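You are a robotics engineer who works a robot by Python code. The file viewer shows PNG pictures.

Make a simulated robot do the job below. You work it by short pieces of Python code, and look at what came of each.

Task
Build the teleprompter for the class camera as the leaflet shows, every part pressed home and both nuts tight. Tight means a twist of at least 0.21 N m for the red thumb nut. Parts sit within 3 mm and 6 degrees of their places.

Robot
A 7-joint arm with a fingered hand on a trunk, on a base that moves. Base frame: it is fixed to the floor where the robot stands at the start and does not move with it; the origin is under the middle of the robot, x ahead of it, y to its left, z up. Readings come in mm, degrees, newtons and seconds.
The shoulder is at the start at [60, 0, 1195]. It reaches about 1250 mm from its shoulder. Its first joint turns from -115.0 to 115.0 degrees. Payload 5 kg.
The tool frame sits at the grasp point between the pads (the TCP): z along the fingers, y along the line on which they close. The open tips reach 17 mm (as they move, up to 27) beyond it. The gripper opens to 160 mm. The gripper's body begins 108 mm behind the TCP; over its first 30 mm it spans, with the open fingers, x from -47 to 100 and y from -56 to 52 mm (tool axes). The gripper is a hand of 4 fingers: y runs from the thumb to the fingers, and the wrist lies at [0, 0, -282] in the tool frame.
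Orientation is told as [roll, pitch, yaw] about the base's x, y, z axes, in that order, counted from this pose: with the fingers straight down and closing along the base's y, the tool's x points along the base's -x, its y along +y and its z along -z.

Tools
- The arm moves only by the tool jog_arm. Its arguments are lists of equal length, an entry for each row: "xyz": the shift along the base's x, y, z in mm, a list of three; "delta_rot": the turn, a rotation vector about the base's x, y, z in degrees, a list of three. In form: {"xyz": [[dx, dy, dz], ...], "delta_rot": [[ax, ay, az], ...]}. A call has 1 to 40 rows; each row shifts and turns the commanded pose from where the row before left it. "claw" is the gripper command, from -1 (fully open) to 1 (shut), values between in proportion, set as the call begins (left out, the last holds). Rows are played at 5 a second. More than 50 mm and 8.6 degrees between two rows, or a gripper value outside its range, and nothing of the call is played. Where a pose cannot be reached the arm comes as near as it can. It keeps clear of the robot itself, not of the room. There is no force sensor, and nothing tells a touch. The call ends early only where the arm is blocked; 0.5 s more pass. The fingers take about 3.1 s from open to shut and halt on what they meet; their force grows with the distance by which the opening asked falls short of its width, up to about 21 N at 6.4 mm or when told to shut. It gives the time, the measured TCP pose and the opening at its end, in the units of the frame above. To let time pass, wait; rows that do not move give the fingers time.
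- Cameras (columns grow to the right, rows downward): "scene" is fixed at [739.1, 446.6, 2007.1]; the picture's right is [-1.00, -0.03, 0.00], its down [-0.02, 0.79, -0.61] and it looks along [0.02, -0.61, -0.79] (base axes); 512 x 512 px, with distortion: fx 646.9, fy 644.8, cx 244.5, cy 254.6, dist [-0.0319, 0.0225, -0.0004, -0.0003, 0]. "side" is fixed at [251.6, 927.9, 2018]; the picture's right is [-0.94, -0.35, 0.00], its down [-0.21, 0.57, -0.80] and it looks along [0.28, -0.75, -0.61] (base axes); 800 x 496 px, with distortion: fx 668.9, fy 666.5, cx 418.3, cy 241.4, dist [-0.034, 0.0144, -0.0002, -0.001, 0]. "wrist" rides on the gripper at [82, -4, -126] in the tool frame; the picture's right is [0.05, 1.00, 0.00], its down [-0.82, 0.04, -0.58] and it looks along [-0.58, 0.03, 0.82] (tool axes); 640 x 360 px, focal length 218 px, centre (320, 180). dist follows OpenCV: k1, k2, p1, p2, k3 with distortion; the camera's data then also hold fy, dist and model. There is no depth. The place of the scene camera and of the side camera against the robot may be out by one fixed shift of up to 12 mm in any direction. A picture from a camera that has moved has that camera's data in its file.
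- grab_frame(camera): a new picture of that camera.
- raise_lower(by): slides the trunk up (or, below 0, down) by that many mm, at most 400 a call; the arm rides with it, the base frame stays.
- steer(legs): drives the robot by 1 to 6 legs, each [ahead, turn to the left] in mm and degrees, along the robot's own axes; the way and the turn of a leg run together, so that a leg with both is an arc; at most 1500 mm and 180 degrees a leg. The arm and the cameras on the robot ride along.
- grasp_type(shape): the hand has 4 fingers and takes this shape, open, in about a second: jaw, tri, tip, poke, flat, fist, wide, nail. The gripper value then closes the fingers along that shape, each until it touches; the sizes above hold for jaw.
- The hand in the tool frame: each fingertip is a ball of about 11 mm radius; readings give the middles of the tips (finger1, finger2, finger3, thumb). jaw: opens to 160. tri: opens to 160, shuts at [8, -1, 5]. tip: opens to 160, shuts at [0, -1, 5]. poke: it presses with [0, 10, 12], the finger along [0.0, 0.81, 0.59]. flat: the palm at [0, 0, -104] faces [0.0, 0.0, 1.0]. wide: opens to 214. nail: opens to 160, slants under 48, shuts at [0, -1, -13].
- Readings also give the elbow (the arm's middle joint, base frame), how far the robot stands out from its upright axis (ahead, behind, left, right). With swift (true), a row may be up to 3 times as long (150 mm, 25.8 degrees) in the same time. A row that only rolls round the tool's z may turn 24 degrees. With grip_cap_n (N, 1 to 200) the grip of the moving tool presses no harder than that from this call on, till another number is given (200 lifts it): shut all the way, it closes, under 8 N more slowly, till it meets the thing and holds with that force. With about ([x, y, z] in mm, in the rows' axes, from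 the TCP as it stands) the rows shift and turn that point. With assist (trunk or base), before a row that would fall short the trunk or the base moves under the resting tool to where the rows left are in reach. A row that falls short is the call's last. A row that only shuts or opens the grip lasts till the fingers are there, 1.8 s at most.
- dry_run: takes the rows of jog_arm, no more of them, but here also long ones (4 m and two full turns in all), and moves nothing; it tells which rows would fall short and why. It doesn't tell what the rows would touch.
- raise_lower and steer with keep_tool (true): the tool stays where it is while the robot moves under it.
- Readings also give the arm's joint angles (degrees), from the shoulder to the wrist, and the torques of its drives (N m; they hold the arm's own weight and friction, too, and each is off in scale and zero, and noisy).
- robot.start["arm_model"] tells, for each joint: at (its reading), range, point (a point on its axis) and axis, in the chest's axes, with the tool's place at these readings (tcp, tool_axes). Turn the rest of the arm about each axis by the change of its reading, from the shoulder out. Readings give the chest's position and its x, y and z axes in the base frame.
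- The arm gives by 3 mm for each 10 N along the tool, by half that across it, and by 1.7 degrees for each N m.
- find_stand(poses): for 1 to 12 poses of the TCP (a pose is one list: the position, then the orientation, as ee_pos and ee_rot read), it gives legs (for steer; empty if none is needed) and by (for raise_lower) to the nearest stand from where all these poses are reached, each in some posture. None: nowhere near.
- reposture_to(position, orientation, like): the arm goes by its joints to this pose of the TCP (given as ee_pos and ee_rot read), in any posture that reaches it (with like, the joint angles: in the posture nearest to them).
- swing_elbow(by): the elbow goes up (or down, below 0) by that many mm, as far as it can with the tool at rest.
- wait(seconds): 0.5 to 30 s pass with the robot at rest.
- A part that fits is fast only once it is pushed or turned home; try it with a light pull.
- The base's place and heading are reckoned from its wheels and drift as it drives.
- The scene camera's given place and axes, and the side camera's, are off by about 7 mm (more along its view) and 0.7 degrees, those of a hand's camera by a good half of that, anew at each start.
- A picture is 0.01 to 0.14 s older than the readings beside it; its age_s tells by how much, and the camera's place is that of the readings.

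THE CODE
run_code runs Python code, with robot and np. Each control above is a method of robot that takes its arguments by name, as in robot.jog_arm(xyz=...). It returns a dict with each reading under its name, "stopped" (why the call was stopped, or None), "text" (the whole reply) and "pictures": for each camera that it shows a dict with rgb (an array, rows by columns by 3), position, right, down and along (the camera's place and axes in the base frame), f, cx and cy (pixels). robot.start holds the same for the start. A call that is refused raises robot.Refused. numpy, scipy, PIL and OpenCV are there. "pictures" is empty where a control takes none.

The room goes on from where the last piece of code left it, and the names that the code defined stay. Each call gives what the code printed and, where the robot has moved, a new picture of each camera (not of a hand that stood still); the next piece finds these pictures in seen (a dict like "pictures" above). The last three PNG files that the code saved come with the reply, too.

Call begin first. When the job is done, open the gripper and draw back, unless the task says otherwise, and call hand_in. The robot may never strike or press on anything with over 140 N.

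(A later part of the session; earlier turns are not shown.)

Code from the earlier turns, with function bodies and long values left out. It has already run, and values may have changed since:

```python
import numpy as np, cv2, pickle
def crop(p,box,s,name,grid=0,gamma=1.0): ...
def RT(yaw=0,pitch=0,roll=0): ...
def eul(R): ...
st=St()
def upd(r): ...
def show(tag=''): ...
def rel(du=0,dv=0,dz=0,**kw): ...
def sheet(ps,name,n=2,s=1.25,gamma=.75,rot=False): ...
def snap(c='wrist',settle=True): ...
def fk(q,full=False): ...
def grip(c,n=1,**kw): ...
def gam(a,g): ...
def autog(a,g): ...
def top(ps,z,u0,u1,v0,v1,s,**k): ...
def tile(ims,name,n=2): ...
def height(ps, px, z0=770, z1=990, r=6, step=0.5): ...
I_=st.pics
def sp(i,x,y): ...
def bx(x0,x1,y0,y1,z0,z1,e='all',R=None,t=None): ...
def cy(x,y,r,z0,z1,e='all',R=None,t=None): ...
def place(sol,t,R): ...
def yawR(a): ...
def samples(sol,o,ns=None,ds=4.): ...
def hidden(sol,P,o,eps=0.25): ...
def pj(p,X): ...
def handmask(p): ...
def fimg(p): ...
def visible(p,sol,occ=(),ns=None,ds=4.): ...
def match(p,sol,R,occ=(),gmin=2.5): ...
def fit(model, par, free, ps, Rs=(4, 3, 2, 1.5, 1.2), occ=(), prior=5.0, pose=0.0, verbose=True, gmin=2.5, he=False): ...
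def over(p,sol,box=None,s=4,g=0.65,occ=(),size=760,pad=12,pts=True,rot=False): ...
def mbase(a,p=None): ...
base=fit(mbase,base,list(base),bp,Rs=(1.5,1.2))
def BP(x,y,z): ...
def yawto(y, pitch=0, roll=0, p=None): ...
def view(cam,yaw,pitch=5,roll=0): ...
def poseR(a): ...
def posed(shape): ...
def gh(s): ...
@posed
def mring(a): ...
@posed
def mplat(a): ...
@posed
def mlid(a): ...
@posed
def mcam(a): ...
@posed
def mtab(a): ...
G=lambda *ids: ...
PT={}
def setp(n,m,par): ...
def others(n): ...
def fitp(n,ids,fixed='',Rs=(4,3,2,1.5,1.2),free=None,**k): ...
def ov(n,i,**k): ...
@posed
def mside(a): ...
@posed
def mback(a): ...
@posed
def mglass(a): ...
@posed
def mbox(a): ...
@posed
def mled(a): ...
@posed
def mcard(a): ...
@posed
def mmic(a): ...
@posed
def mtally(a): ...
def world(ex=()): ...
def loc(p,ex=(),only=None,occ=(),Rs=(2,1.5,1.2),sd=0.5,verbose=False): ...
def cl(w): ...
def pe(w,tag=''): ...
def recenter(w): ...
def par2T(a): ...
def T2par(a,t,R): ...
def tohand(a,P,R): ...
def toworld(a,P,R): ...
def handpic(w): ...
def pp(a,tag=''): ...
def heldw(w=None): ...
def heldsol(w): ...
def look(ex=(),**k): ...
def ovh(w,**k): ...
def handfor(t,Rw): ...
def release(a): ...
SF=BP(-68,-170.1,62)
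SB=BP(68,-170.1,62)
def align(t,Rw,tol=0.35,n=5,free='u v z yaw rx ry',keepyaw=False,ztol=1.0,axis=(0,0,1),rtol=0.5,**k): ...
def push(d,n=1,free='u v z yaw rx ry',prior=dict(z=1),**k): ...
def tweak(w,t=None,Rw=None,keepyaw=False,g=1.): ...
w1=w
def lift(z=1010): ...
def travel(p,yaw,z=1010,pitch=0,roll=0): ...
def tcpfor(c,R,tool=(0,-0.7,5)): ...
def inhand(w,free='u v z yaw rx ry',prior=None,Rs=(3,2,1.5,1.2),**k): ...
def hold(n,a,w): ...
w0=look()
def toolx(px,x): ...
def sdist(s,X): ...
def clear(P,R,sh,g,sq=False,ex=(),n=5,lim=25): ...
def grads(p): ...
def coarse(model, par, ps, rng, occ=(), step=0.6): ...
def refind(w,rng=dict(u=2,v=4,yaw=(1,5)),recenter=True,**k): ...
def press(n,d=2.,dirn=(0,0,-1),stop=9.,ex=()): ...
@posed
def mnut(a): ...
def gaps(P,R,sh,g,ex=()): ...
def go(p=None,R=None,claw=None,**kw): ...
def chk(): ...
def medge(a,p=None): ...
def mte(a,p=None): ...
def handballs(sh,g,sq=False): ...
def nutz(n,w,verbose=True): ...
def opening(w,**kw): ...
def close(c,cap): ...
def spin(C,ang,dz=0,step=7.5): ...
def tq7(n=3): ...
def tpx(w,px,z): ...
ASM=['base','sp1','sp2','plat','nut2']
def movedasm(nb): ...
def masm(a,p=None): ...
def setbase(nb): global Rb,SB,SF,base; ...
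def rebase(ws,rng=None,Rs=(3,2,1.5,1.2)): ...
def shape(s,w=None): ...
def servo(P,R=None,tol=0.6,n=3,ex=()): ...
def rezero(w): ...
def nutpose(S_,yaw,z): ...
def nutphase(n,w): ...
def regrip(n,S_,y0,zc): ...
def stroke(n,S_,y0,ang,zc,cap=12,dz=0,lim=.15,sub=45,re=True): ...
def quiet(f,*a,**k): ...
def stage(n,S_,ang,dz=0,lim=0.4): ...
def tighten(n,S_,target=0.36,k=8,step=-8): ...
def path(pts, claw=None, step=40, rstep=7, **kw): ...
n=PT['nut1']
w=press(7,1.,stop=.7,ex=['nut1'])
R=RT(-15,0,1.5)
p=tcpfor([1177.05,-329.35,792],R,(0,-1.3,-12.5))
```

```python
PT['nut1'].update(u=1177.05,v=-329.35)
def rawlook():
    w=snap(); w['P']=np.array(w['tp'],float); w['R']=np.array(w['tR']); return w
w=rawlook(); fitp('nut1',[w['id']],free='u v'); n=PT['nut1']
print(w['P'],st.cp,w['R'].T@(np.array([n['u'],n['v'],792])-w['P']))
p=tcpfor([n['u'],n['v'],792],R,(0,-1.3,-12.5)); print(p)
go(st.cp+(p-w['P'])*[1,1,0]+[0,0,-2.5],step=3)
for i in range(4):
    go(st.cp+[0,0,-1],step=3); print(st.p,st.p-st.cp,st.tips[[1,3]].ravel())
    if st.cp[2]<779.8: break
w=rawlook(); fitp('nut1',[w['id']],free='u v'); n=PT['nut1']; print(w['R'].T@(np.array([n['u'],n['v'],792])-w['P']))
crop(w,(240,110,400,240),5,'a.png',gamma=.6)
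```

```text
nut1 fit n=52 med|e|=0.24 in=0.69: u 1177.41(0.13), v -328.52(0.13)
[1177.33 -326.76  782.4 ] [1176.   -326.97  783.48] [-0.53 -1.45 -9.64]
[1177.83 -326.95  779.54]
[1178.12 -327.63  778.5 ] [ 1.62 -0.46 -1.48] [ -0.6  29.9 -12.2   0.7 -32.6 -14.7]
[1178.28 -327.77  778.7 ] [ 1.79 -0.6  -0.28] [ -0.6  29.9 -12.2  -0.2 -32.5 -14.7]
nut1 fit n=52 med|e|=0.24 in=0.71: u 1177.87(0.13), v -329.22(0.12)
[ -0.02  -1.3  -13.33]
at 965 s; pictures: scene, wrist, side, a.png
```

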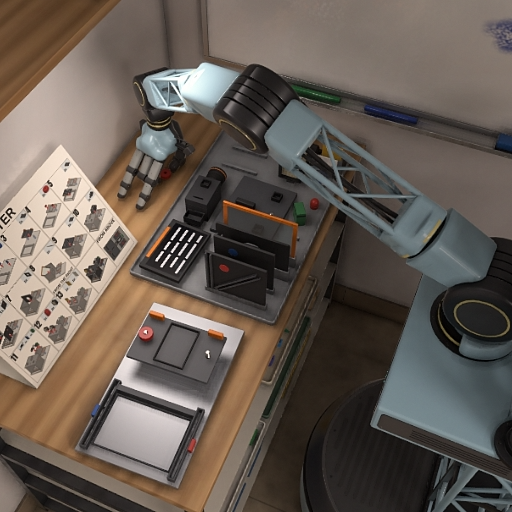

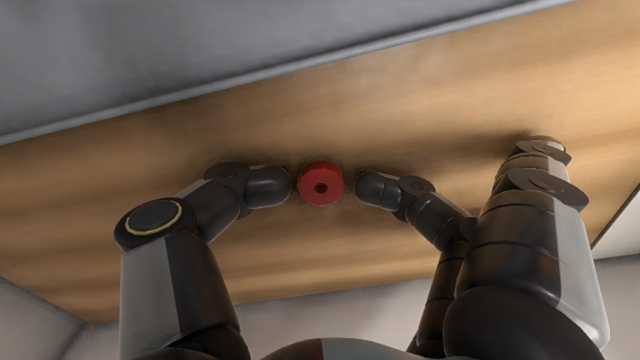

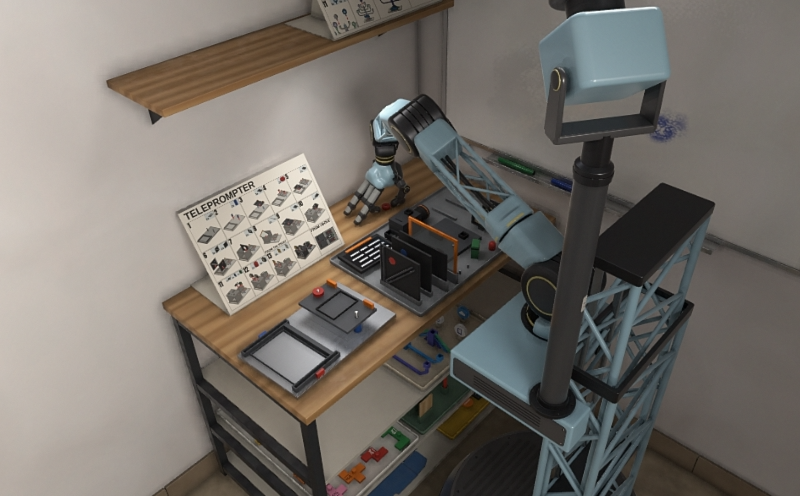

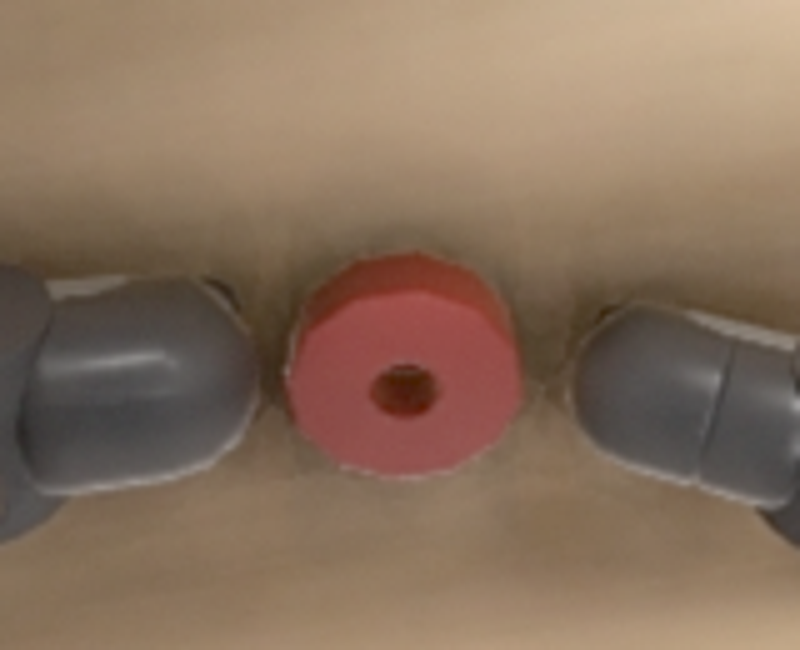

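```python
grip(1,grip_cap_n=5); print(st.gap); upd(robot.wait(seconds=.5)); print(st.gap)
w=rawlook(); fitp('nut1',[w['id']],free='u v'); hold('nut1',PT['nut1'],w); st.g0=st.gap
go(st.cp+[0,0,24],step=8); w1=rawlook(); inhand(w1,prior=dict(z=1),free='u v z rx ry'); pp(heldw(w1)); print(st.gap,st.tips)
tile([cv2.resize(w1['rgb'][130:240,260:380],None,fx=3.5,fy=3.5),ovh(w1)],'a.png')
```

```text
24.9
23.5
nut1 fit n=38 med|e|=0.20 in=0.68: u 1179.59(0.16), v -328.62(0.15)
in hand u 1.30 v -3.27 z -0.47 yaw 14.90 rx -2.40 ry 0.10
fit n=36 med|e|=0.21 in=0.75: u 1.18(0.66), v -2.57(0.31), z -0.16(0.74), rx -2.39(1.46), ry 0.27(1.23)
 u 1178.82 v -329.35 z 802.08 yaw 0.00 rx -0.89 ry 0.52
23.5 [[ 30.  111.6  -4.3]
 [ -0.6  20.5 -12.1]
 [-30.2 101.7   2.2]
 [  0.6 -27.4 -13.2]]
Traceback (most recent call last):
  File "code104", line 4, in <module>
    tile([cv2.resize(w1['rgb'][130:240,260:380],None,fx=3.5,fy=3.5),ovh(w1)],'a.png')
    ~~~~^^^^^^^^^^^^^^^^^^^^^^^^^^^^^^^^^^^^^^^^^^^^^^^^^^^^^^^^^^^^^^^^^^^^^^^^^^^^^
AttributeError: 'numpy.ndarray' object has no attribute 'width'
at 969 s; pictures: scene, wrist, side
```

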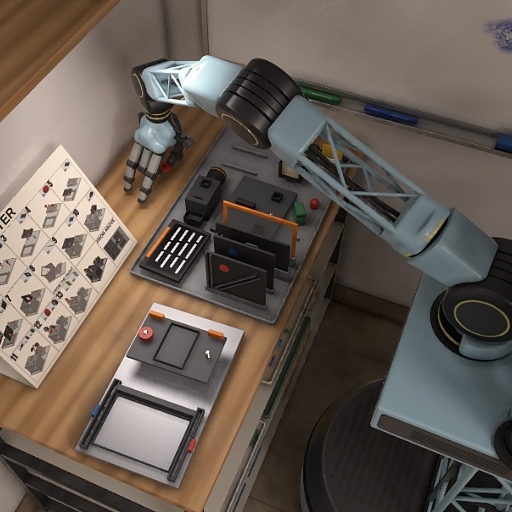

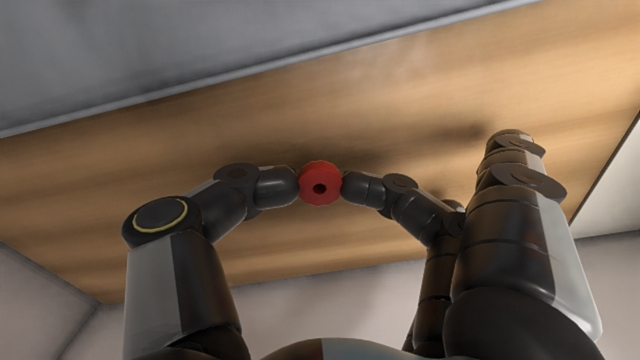

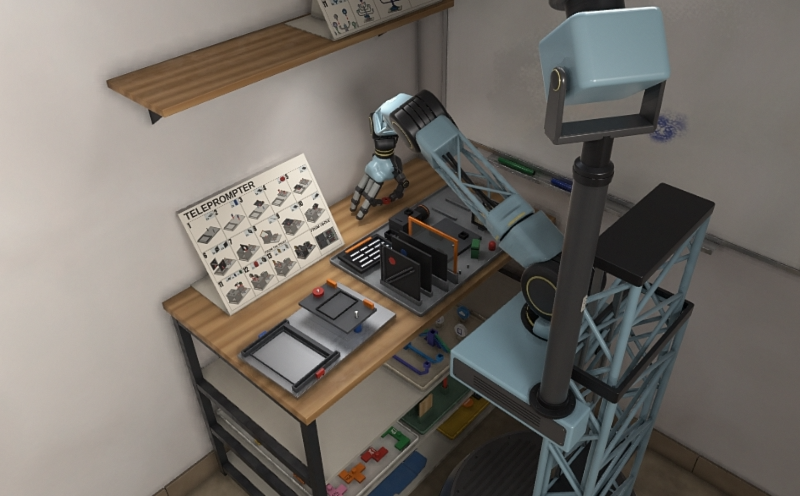

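```python
st.allow=set()
R=RT(-48.6,0,2.0); tgt=np.array([SF[0],SF[1],872.]); p=tgt-R@np.array([-1.2,-2.6,0])
go([st.cp[0],st.cp[1],900],step=25); go([1030,-250,965],R); st.yaw=-48.6; go([990,40,965]); go([p[0],p[1],915]); go([p[0],p[1],876],step=15); print(st.gap); chk()
w=look(); pe(w); inhand(w,prior=dict(z=1),free='u v z rx ry'); pp(heldw(w))
tile([ovh(w),ov('base',w)],'a.png')
```

```text
23.2
 382 P [831.76 134.75 875.  ] ypr [-48.67  -0.08   1.7 ] P-cp [ 1.05 -2.39 -1.  ] read-P [-0.96  1.39  0.1 ] gap 23.2
fit n=38 med|e|=0.24 in=0.66: u 0.93(0.61), v -2.44(0.27), z -0.24(0.71), rx -2.37(1.23), ry 0.75(0.97)
 u 830.55 v 132.44 z 874.69 yaw -33.76 rx 0.06 ry 0.94
at 977 s; pictures: scene, wrist, side, a.png
```

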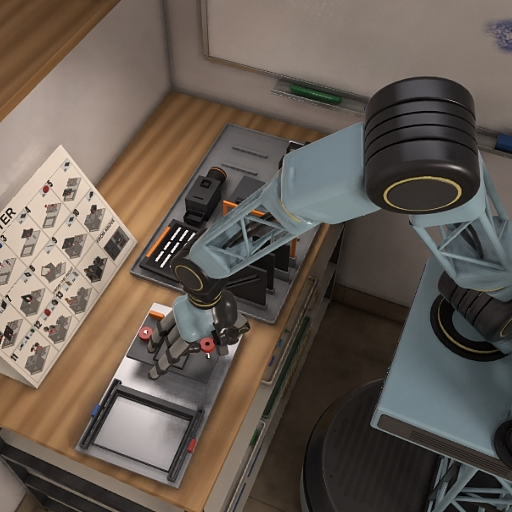

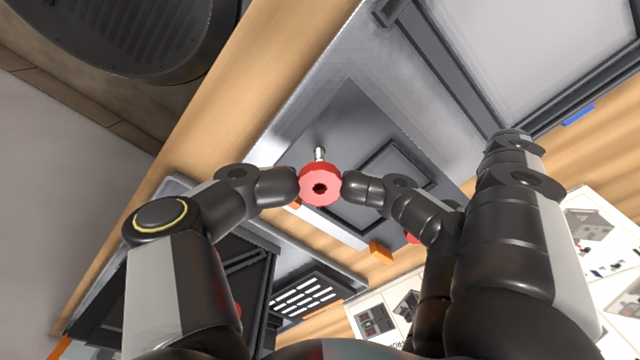

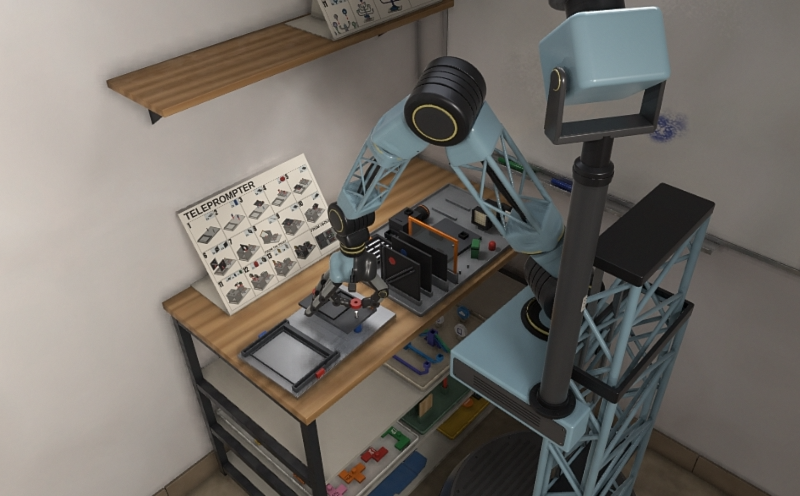

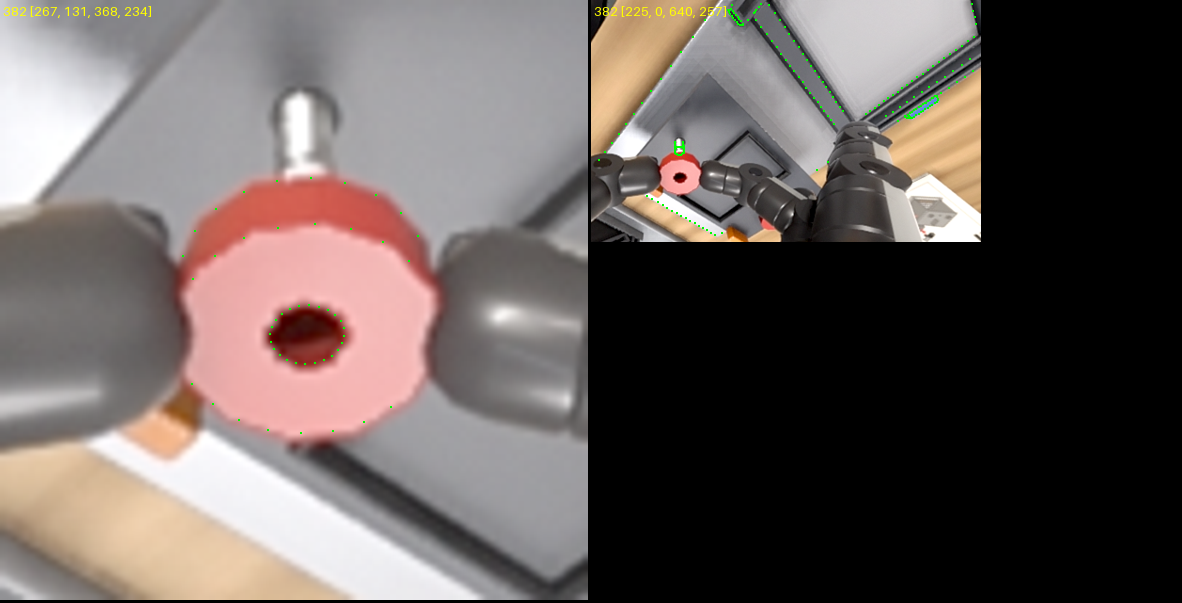

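```python
fr='u v z rx ry'
def al(t,n=4,tol=.35):
    for i in range(n):
        w=look(); inhand(w,prior=dict(z=1),free=fr,verbose=False); a=heldw(w); e=np.array(t)-[a['u'],a['v'],a['z']]
        print(w['id'],e,'tilt %.1f %.1f'%(a['rx'],a['ry']),st.gap)
        if np.linalg.norm(e[:2])<tol and abs(e[2])<1: break
        go(st.cp+e,step=6)
    return w
w=al([SF[0],SF[1],860.]); st.w=w
st.allow={'base','plat'}
e0=w['P']-st.cp
for i in range(7):
    go(st.cp+[0,0,-2],step=3); w=look(); inhand(w,prior=dict(z=2,rx=4,ry=4),free=fr,verbose=False); a=heldw(w)
    print(w['id'],w['P'],w['P']-st.cp-e0,'nut',np.round([a['u']-SF[0],a['v']-SF[1],a['z'],a['rx'],a['ry']],1),'inhand z %.1f'%st.h['z'],st.gap)
    if (w['P']-st.cp-e0)[2]>1.8 or st.h['z']>1.5: break
tile([ovh(w)],'a.png')
```

```text
383 [ -1.01   2.17 -14.68] tilt -0.0 0.8 23.2
384 [-0.63 -0.5   0.76] tilt 0.1 0.9 23.2
385 [ 0.29 -0.29 -0.32] tilt -0.0 0.9 23.2
386 [ 0.41 -0.5  -0.5 ] tilt 0.1 1.2 23.2
387 [830.74 136.56 858.51] [ 0.29 -0.67 -0.21] nut [ -0.1  -0.  858.5   0.5   0.6] inhand z 0.1 23.2
388 [830.85 136.65 856.26] [ 0.41 -0.58 -0.46] nut [  0.5   0.1 856.4   1.   -1.2] inhand z 0.2 23.2
389 [830.73 137.08 855.38] [ 0.28 -0.14  0.65] nut [  0.1   0.4 856.3  -1.3  -0.9] inhand z 1.0 23.6
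390 [831.28 137.58 854.43] [0.83 0.35 1.71] nut [  0.9   0.3 855.8  -4.2  -2.7] inhand z 1.5 23.6
391 [831.61 136.64 851.9 ] [ 1.16 -0.59  1.18] nut [  1.1  -0.7 853.6  -5.7  -4.6] inhand z 1.8 23.2
at 986 s; pictures: scene, wrist, side, a.png
```

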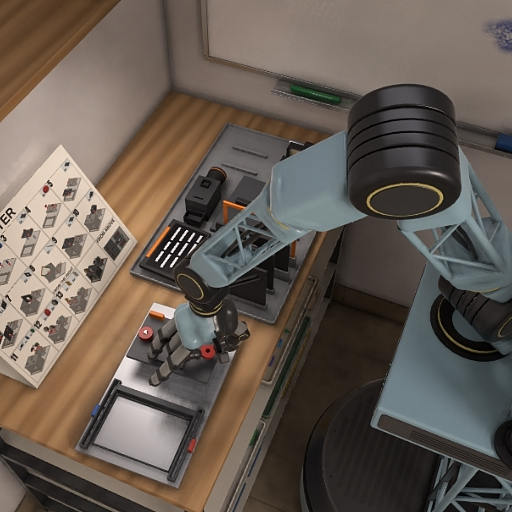

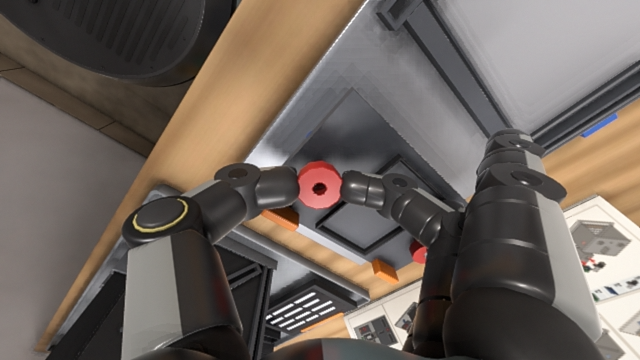

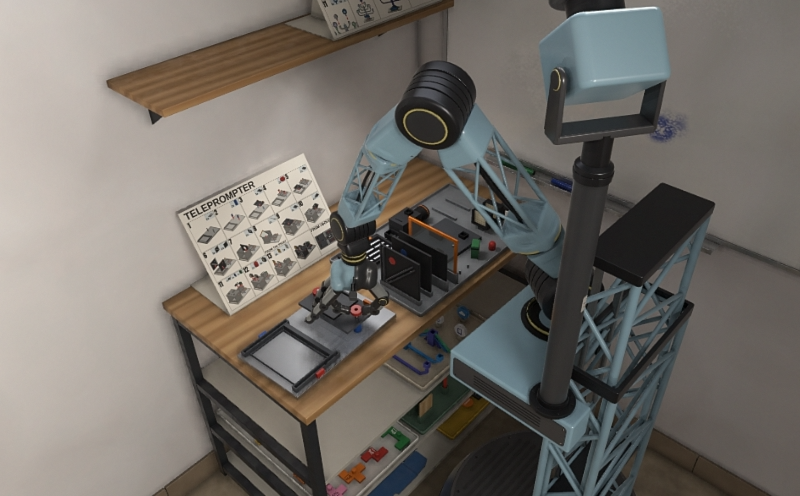

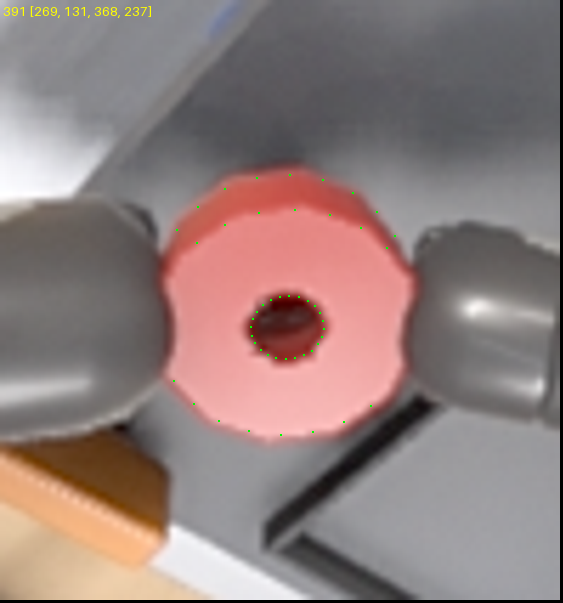

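```python
def rep():
    w=look(); inhand(w,prior=dict(z=2,rx=6,ry=6),free=fr,verbose=False); a=heldw(w); ax=par2T(a)[1][:,2]
    print(w['id'],w['P'],w['P']-st.cp-e0,'nut',np.round([a['u']-SF[0],a['v']-SF[1],a['z']],1),'axis',np.degrees(ax[:2]).round(1),'inhand z %.1f'%st.h['z'],st.gap); return w
go(st.cp+[.9,-1.1,0],step=3); w=rep()
for i in range(4):
    go(st.cp+[0,0,-1.7],step=3); w=rep()
    if (w['P']-st.cp-e0)[2]>1.8 or st.h['z']>3: break
tile([ovh(w)],'a.png')
```

```text
392 [832.   136.17 851.28] [0.65 0.04 0.55] nut [  1.7  -1.4 852.5] axis [-4.9  4.9] inhand z 1.3 23.2
393 [831.54 136.13 850.65] [ 0.19 -0.    1.63] nut [  1.1  -1.4 852.4] axis [-5.9  5.8] inhand z 1.9 23.2
394 [832.03 136.01 848.79] [ 0.68 -0.12  1.46] nut [  2.   -1.8 849.8] axis [-5.7  4.8] inhand z 1.1 23.2
395 [832.5  135.84 847.5 ] [ 1.15 -0.29  1.87] nut [  2.2  -1.8 848.3] axis [-4.2  3.7] inhand z 0.9 23.1
at 990 s; pictures: scene, wrist, side, a.png
```

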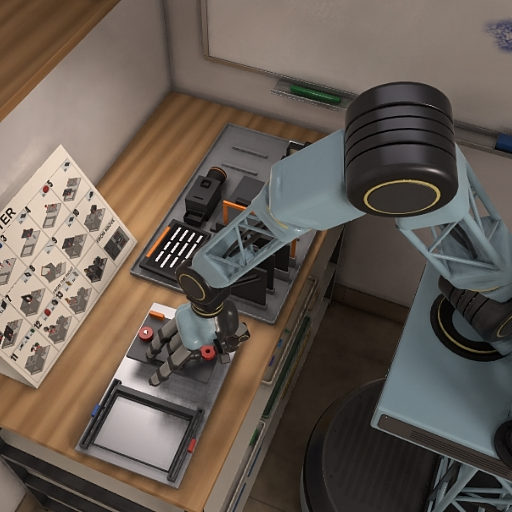

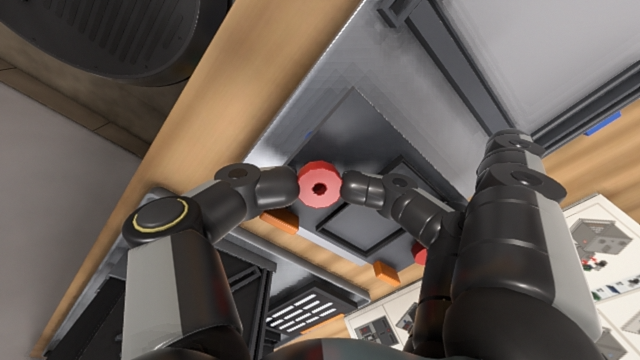

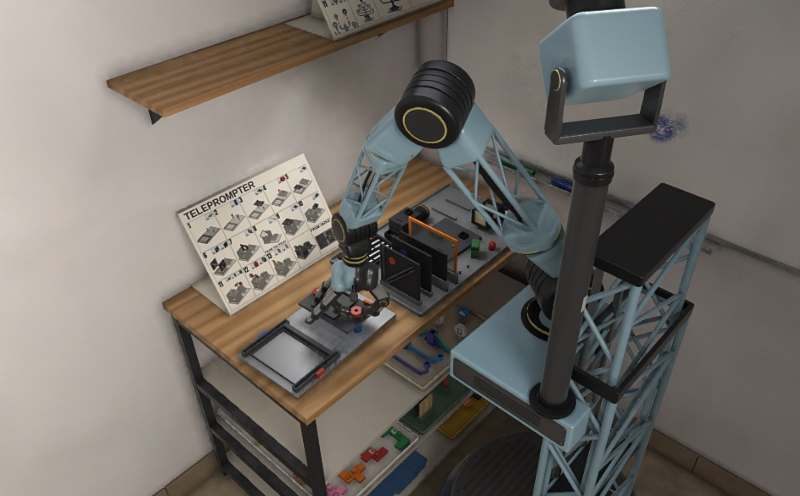

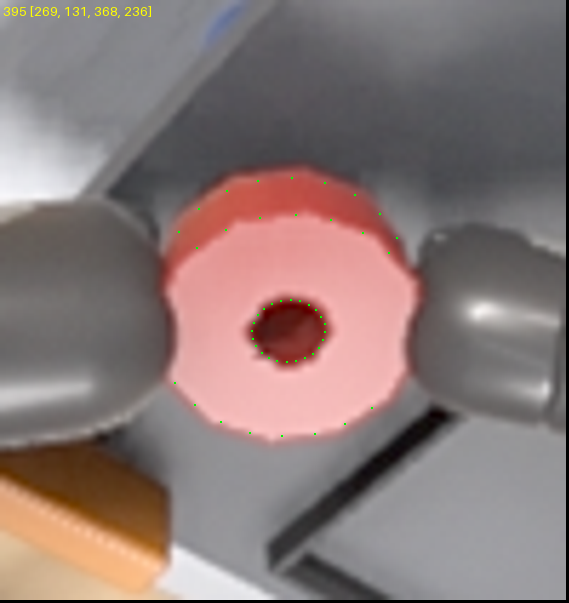

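```python
for i in range(2):
    go(st.cp+[0,0,-1.2],step=3); w=rep()
a=heldw(w); opening(40,grip_cap_n=200); a.update(u=SF[0],v=SF[1],rx=0,ry=0,yaw=0); release(a)
st.allow={'nut1','plat','base'}; rel(dz=22,step=8); st.allow=set()
w=look(['nut1']); pe(w); print(nutz('nut1',w)); a=fit(mnut,PT['nut1'],'u v z',[w],Rs=(2,1.2),occ=others('nut1')); print(a['u']-SF[0],a['v']-SF[1])
tile([ov('nut1',w),ov('plat',w,size=700),ov('base',w,size=700)],'a.png',n=3)
```

```text
396 [833.27 135.82 845.8 ] [ 1.93 -0.31  1.38] nut [  2.8  -1.7 846.4] axis [-2.9  2.7] inhand z 0.7 23.1
397 [833.54 135.56 845.07] [ 2.19 -0.57  1.85] nut [  2.9  -2.1 845.5] axis [-1.7  2.5] inhand z 0.6 23.1
 398 P [833.04 136.35 864.19] ypr [-48.56  -0.09   1.78] P-cp [ 2.37 -0.57 -1.56] read-P [-0.09  0.87  0.01] gap 39.5
fit n=52 med|e|=0.50 in=0.46: z 847.99(0.28)
847.9865306674833
fit n=51 med|e|=0.33 in=0.57: u 829.95(0.46), v 133.66(0.42), z 845.73(0.93)
0.385293616411559 -0.855610633823602
at 996 s; pictures: scene, wrist, side
```

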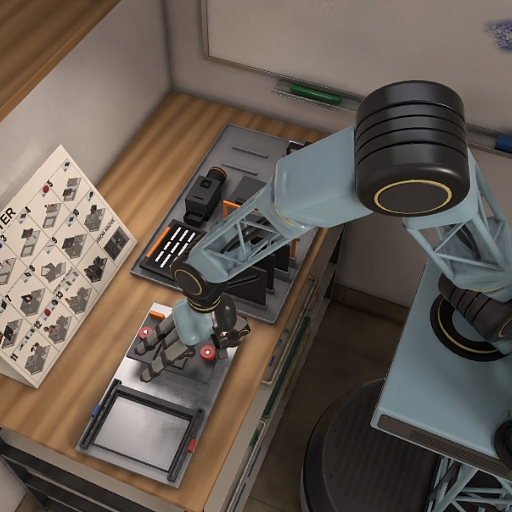

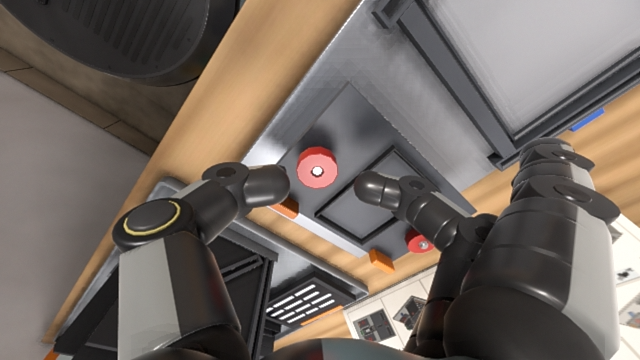

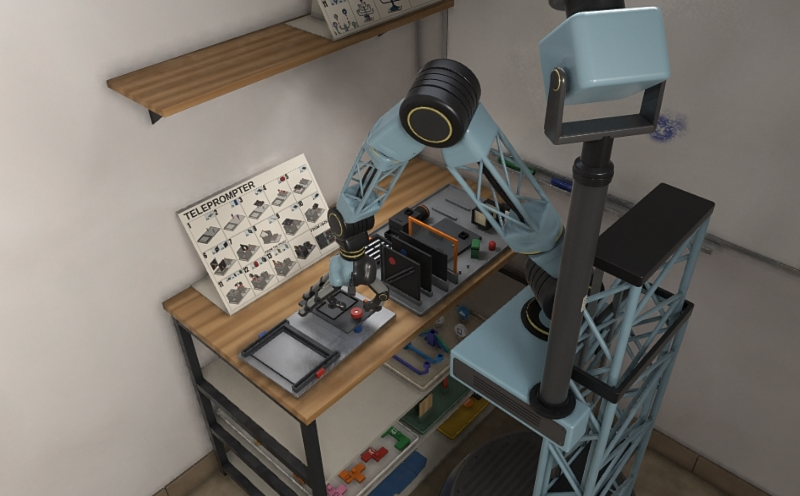

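```python
PT['nut1']['z']=846.; ASM.append('nut1')
lift(960); shape('tip',40)
w1=snap(); yawto(-130,0,1.5,[840,140,960]); w2=snap()
b0=dict(base); rebase([w1,w2]); print(SF,SB)
for y in range(45,-241,-15):
    P_,R_=nutpose(SF,y,855.8); print(y,end=' '); clear(P_,R_,'tip',27,sq=True,ex=['nut1'],n=3,lim=12)
for y in (45,30,0):
    P_,R_=nutpose(SF,y,855.8); print(y,end=' '); clear(P_,R_,'tip',40,ex=['nut1'],n=3,lim=12)
for y in (-225,-180,-135,-90,-45):
    P_,R_=nutpose(SF,y,855.8); print(y,end=' '); clear(P_,R_,'tip',40,ex=['nut1'],n=3,lim=12)
```

```text
fit n=963 med|e|=0.27 in=0.65: u 887.80(0.25), v 308.50(0.23), yaw 3.49(0.04)
[830.29 134.57 856.54] [966.04 142.86 856.54]
45 clear: plat/thumb-tip 4.0, base/thumb-tip 9.5
30 clear: plat/thumb-tip 4.0, base/thumb-tip 9.5
15 clear: plat/thumb-tip 4.0, base/thumb-tip 9.5
0 clear: plat/thumb-tip 4.0, base/thumb-tip 9.5
-15 clear: plat/thumb-tip 4.0, base/thumb-tip 9.5
-30 clear: plat/thumb-tip 4.0, base/thumb-tip 9.5
-45 clear: plat/thumb-tip 4.0, base/thumb-tip 9.5
-60 clear: plat/thumb-tip 4.2, base/thumb-tip 9.5
-75 clear: nut2/f3-tip 3.0, plat/thumb-tip 4.7, base/thumb-tip 9.5
-90 clear: plat/f2-tip 4.7, base/thumb-tip 9.5
-105 clear: nut2/f1-tip 3.0, plat/thumb-tip 4.7, base/thumb-tip 9.5
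-120 clear: plat/thumb-tip 4.2, base/thumb-tip 9.4
-135 clear: plat/thumb-tip 4.0, base/thumb-tip 9.4
-150 clear: plat/thumb-tip 4.0, base/thumb-tip 9.4
-165 clear: plat/f2-0 2.7, base/thumb-tip 9.4
-180 clear: plat/f2-0 1.9, base/thumb-tip 9.4
-195 clear: plat/f2-0 2.7, base/thumb-tip 9.4
-210 clear: plat/thumb-tip 4.0, base/thumb-tip 9.4
-225 clear: plat/thumb-tip 4.0, base/thumb-tip 9.4
-240 clear: plat/thumb-tip 4.0, base/thumb-tip 9.4
45 clear: plat/thumb-tip 3.9
30 clear: plat/thumb-0 3.3
0 clear: plat/thumb-0 -0.9
-225 clear: plat/thumb-tip 3.9
-180 clear: plat/f2-0 -2.0
-135 clear: plat/thumb-tip 4.1
-90 clear: plat/f2-tip 4.8
-45 clear: plat/thumb-tip 4.1
at 1005 s; pictures: scene, wrist, side
```

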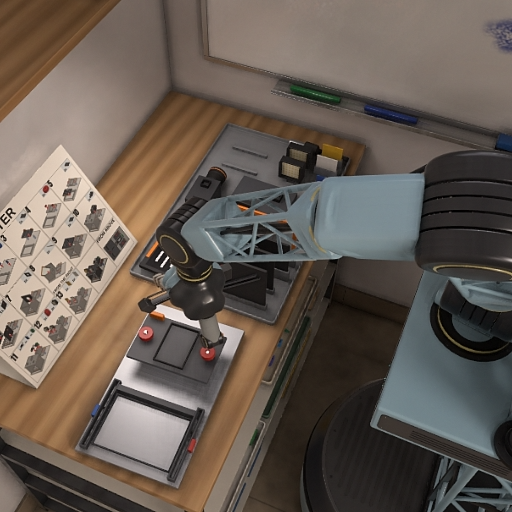

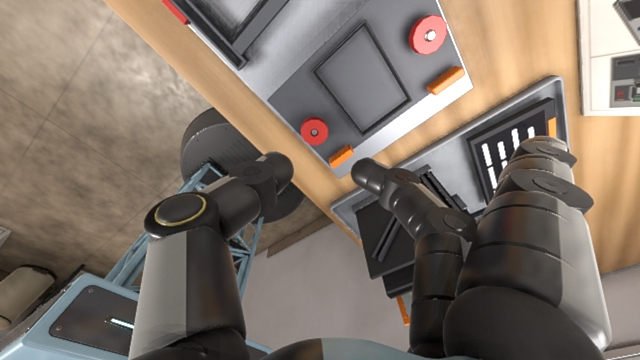

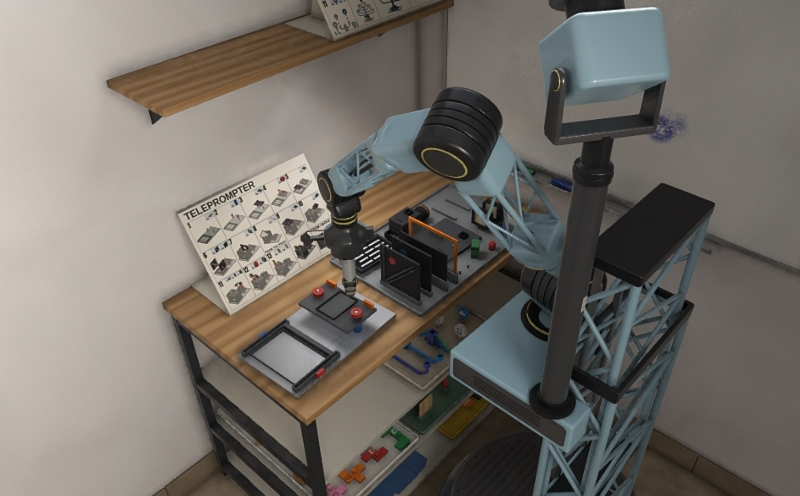

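```python
PT['nut1'].update(u=SF[0],v=SF[1])
P_,R_=nutpose(SF,45,890); yawto(45+base['yaw'],0,1.5,[P_[0],P_[1],940]); go([P_[0],P_[1],872],step=20)
print(quiet(stroke,'nut1',SF,45,-270,856.6,dz=-.8,lim=.12))
```

```text
nut z 845.41 q [ -38.8   25.4  -19.3  128.4   19.3   29.4 -134.9]
grip 26.5 [  0.2  21.5   5.8  -0.6 -25.    3.5] [829.57 135.24 861.24]
3 tq 0.01 Pz 861.3 off [-0.61 -0.38 -0.07] gap 25.3 nut z 845.90 read-P [ 0.34 -0.08 -0.22] [-28.43  -9.91] [ 0.2 -0.4] phase 23.9
-42 tq -0.06 Pz 861.8 off [-0.58 -1.38  0.53] gap 25.3 nut z 847.15 read-P [-0.38  0.97  0.02] [-28.58 -11.88] [ 0.2 -0.4] phase 9.2
-87 tq -0.04 Pz 861.5 off [-1.1  -0.9   0.34] gap 24.0 nut z 845.86 read-P [ 0.25  1.17 -0.66] [-28.51 -11.78] [ 0.7 -0.9] phase 24.2
-132 tq 0.03 Pz 861.7 off [-1.09 -1.1   0.7 ] gap 23.7 nut z 845.73 read-P [-0.49 -0.53  0.61] [-27.76 -10.66] [ 0.7 -0.9] phase 8.4
-177 tq -0.01 Pz 861.4 off [-1.15  0.33  0.6 ] gap 22.8 nut z 845.66 read-P [ 0.55  0.64 -0.35] [-28.24  -9.62] [-0.1  0.1] phase 25.4
False
at 1034 s; pictures: scene, wrist, side
```

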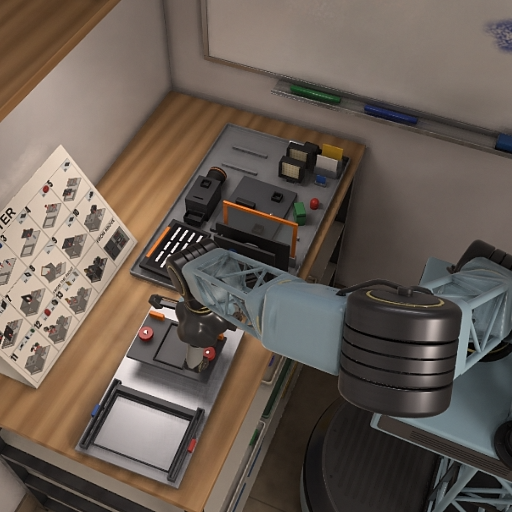

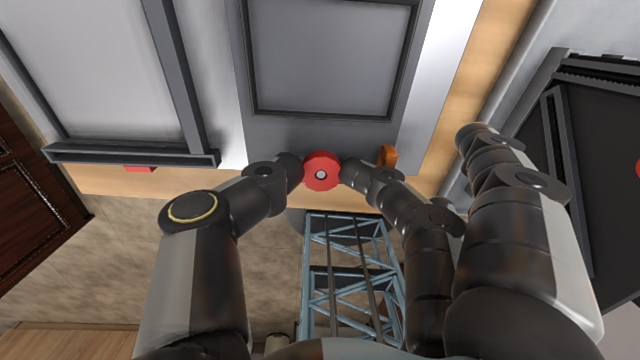

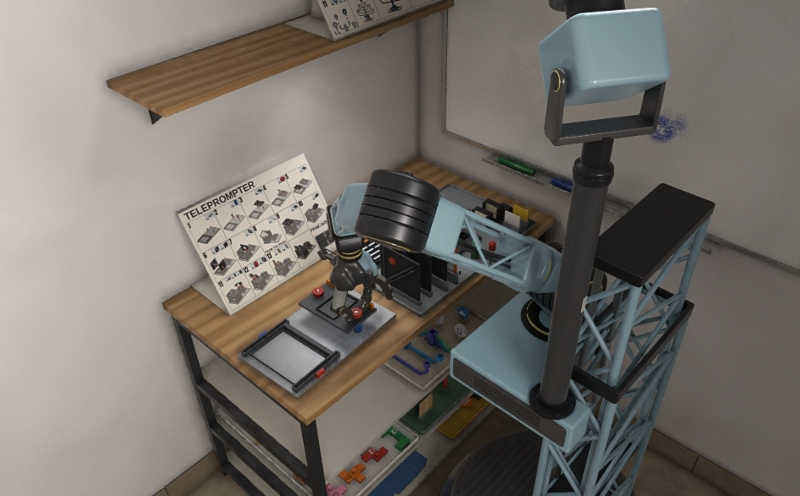

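```python
st.g0=st.gap; print(stage('nut1',SF,-45,-.13,.12))
print(quiet(stroke,'nut1',SF,45,-270,855.8,dz=-.3,lim=.12))
```

```text
-222 tq -0.07 Pz 861.0 off [-0.38  0.6   0.28] gap 24.0 nut z 845.20 read-P [0.83 1.01 0.1 ] [-28.54  -6.74] [ 0.1 -0.4] phase 9.7
True
nut z 844.24 q [ -39.2   25.9  -19.7  128.1   20.    29.8 -135.4]
grip 24.6 [  0.4  20.5   5.6   0.7 -23.4   4.4] [830.51 135.72 860.2 ]
3 tq 0.07 Pz 859.9 off [ 0.02 -1.17 -0.83] gap 24.6 nut z 845.16 read-P [-0.28 -0.5   0.29] [-27.67 -10.19] [ 0.4 -0.4] phase 26.3
-42 tq -0.04 Pz 860.2 off [-0.88 -1.54 -0.51] gap 24.6 nut z 844.32 read-P [-0.58 -0.25 -0.38] [-26.5  -10.88] [-0.1 -0.4] phase 13.7
-87 tq -0.02 Pz 859.9 off [-1.32 -0.55 -0.78] gap 24.2 nut z 843.85 read-P [-0.23  1.47  0.35] [-27.51 -13.06] [-0.1 -0.4] phase 26.2
-132 tq 0.56 Pz 860.2 off [-4.81 -4.2  -0.35] gap 24.2 nut z 843.89 read-P [ 1.3   1.26 -0.24] [-29.01 -18.22] [0.4 0.1] phase 22.4
False
at 1066 s; pictures: scene, wrist, side
```

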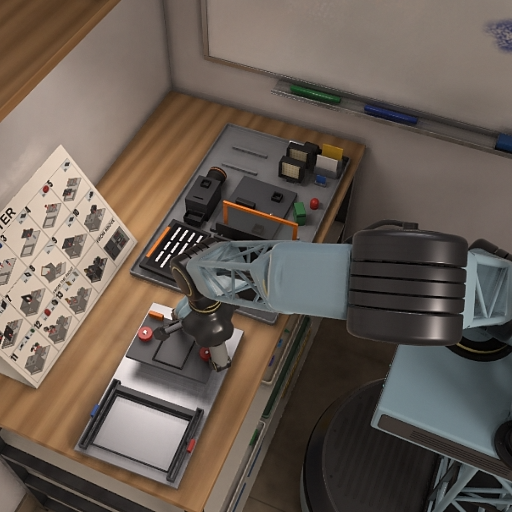

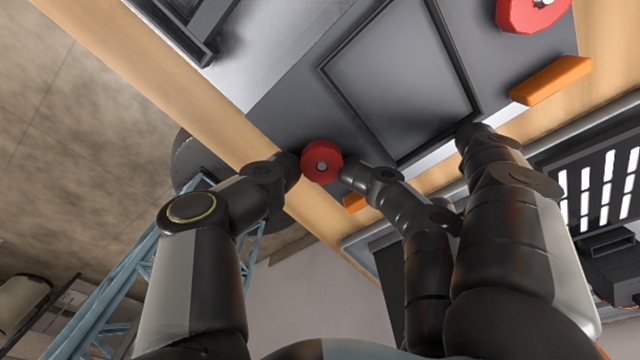

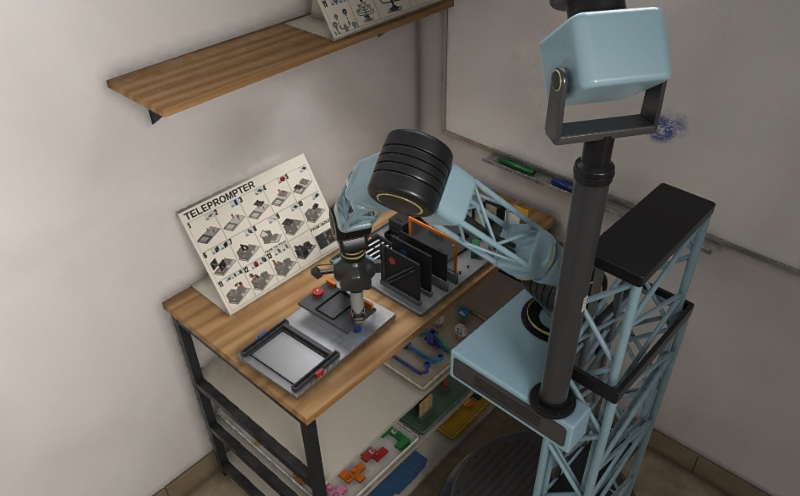

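```python
show(); print(st.tips, st.cp, st.p, eul(st.cR), eul(st.R))
ids=sorted(I_.keys())[-4:] if isinstance(I_,dict) else list(range(len(I_)))[-4:]; print(ids)
w=snap(); s=snap('scene'); d=snap('side')
sheet(G(*ids[-2:]),'a.png',n=2,s=1.2)
crop(s,(90,270,270,430),5,'b.png',gamma=.7)
crop(d,(270,230,420,370),6,'c.png',gamma=.7)
clear(st.p,st.R,'tip',24,sq=True,ex=['nut1'],n=5,lim=20)
```

```text
p [829.04 130.35 860.  ] ypr [-130.7   -0.4    1.1] err [-2.37 -2.85 -1.09] gap 24.2 q [-73.7  42.1 -62.2 129.3  56.6  43.6  11.6] tq [ -2.84 -29.01 -10.36 -18.22   2.86  -2.42   0.31]
[[ 29.6  95.3   4.9]
 [  0.4  20.3   6.4]
 [-29.6  94.4   3.8]
 [  0.1 -27.5   5.1]] [831.4  133.2  861.09] [829.04 130.35 860.  ] [-131.78    0.23    1.77] [-130.7   -0.4    1.1]
[420, 421, 422, 423]
clear: plat/thumb-tip 3.4, base/thumb-tip 7.4, sp1/thumb-tip 15.5
at 1067 s; pictures: scene, wrist, side, a.png, b.png, c.png
```

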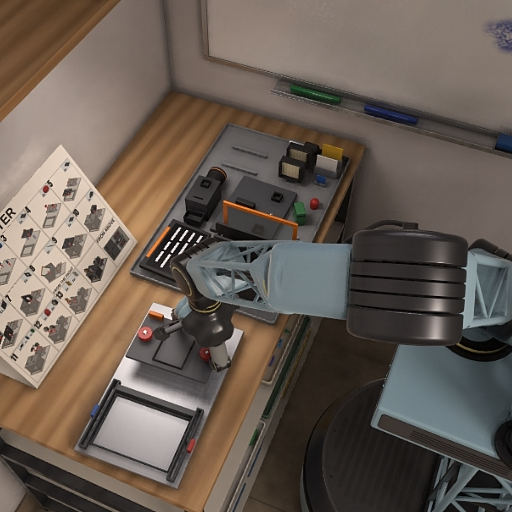

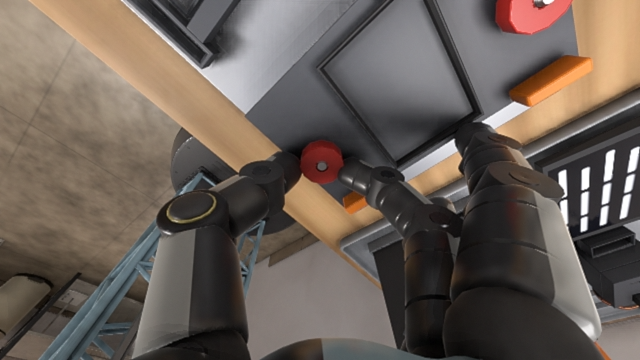

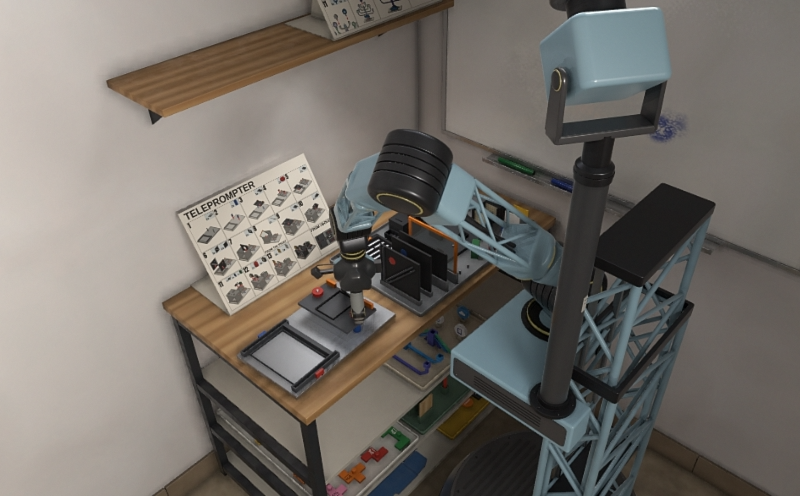

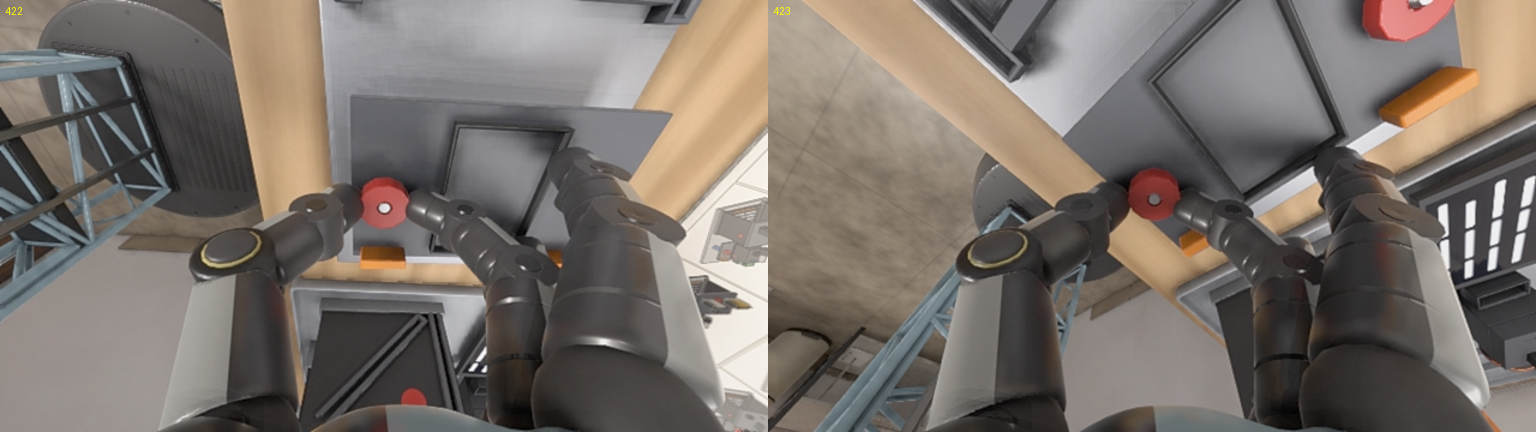

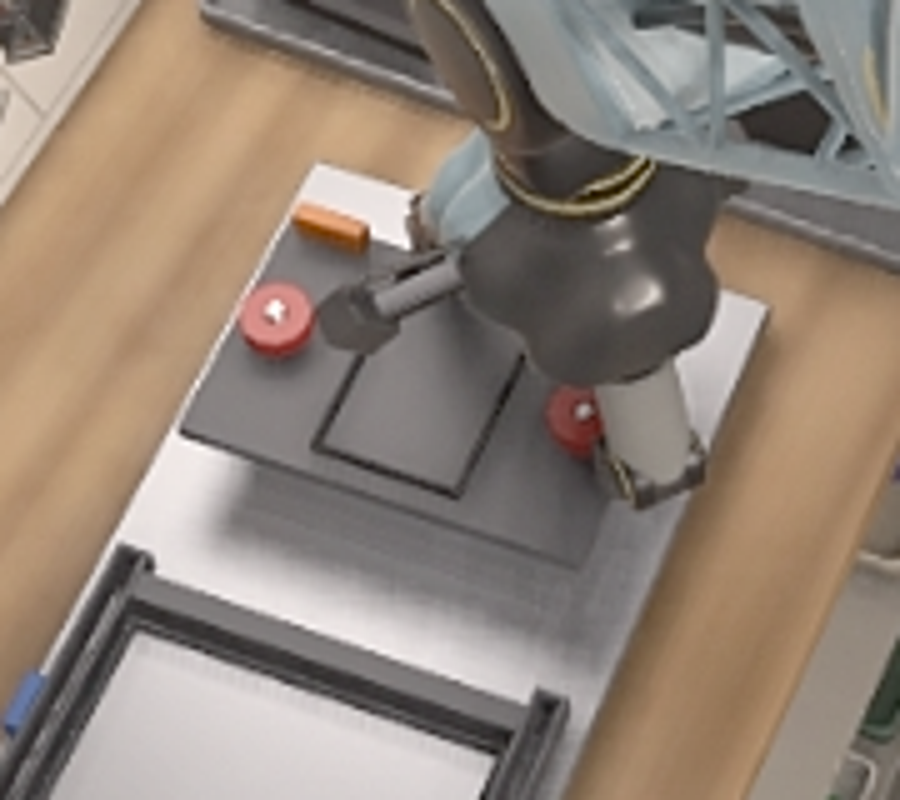

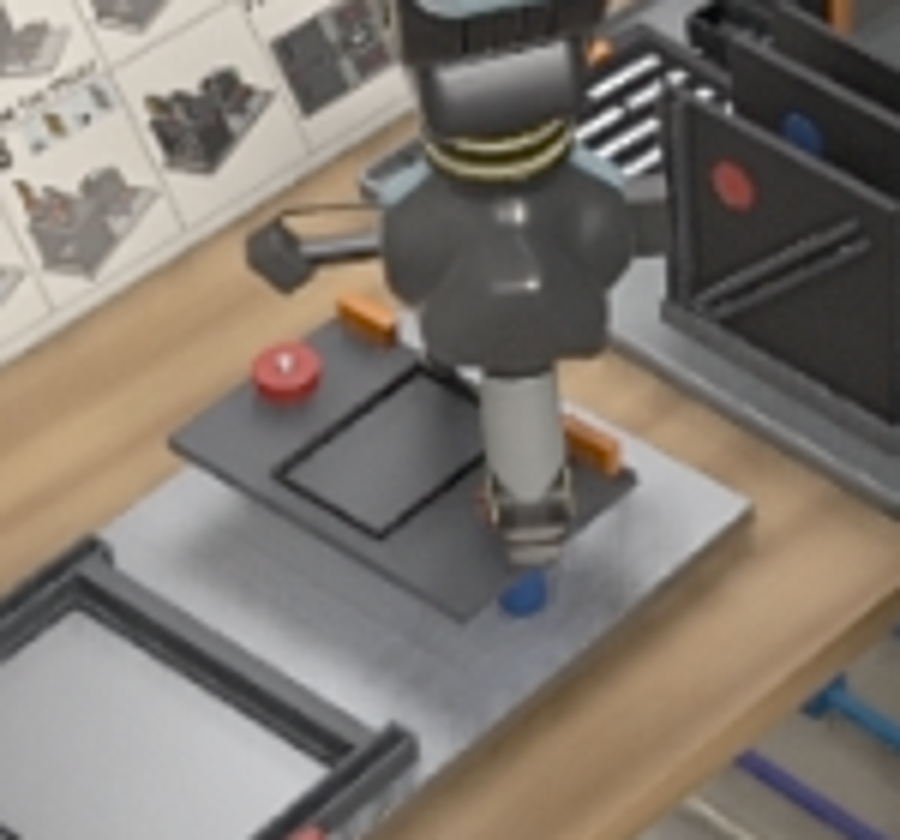

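```python
spin(SF,8); show(); 
opening(40,grip_cap_n=200); st.allow={'nut1','plat'}; rel(dz=24,step=8); st.allow=set(); show()
w1=snap(); lift(950); yawto(-60,0,1.5,[840,140,950]); w2=snap(); rebase([w1,w2]); print(SF,SB)
print(nutz('nut1',look(['nut1'])))
```

```text
p [830.11 130.36 859.6 ] ypr [-123.4   -0.2    1.2] err [-1.47 -3.01 -1.49] gap 23.9 q [-72.6  40.7 -60.4 129.3  55.5  42.    5.4] tq [ -3.26 -28.3   -8.6  -15.67   1.87  -0.82  -0.2 ]
 p [833.3  132.62 885.3 ] ypr [-123.4    0.2    1.7] err [ 1.72 -0.75  0.21] gap 41.5 q [-75.3  39.1 -64.  128.8  52.7  43.9   7.5] tq [ -1.29 -25.14  -9.31  -9.21  -0.53   0.51  -0.24]
fit n=802 med|e|=0.29 in=0.60: u 888.94(0.25), v 309.05(0.22), yaw 3.49(0.04)
[831.42 135.13 856.54] [967.17 143.41 856.54]
fit n=52 med|e|=0.35 in=0.54: z 842.96(0.47)
842.958282603284
at 1075 s; pictures: scene, wrist, side
```

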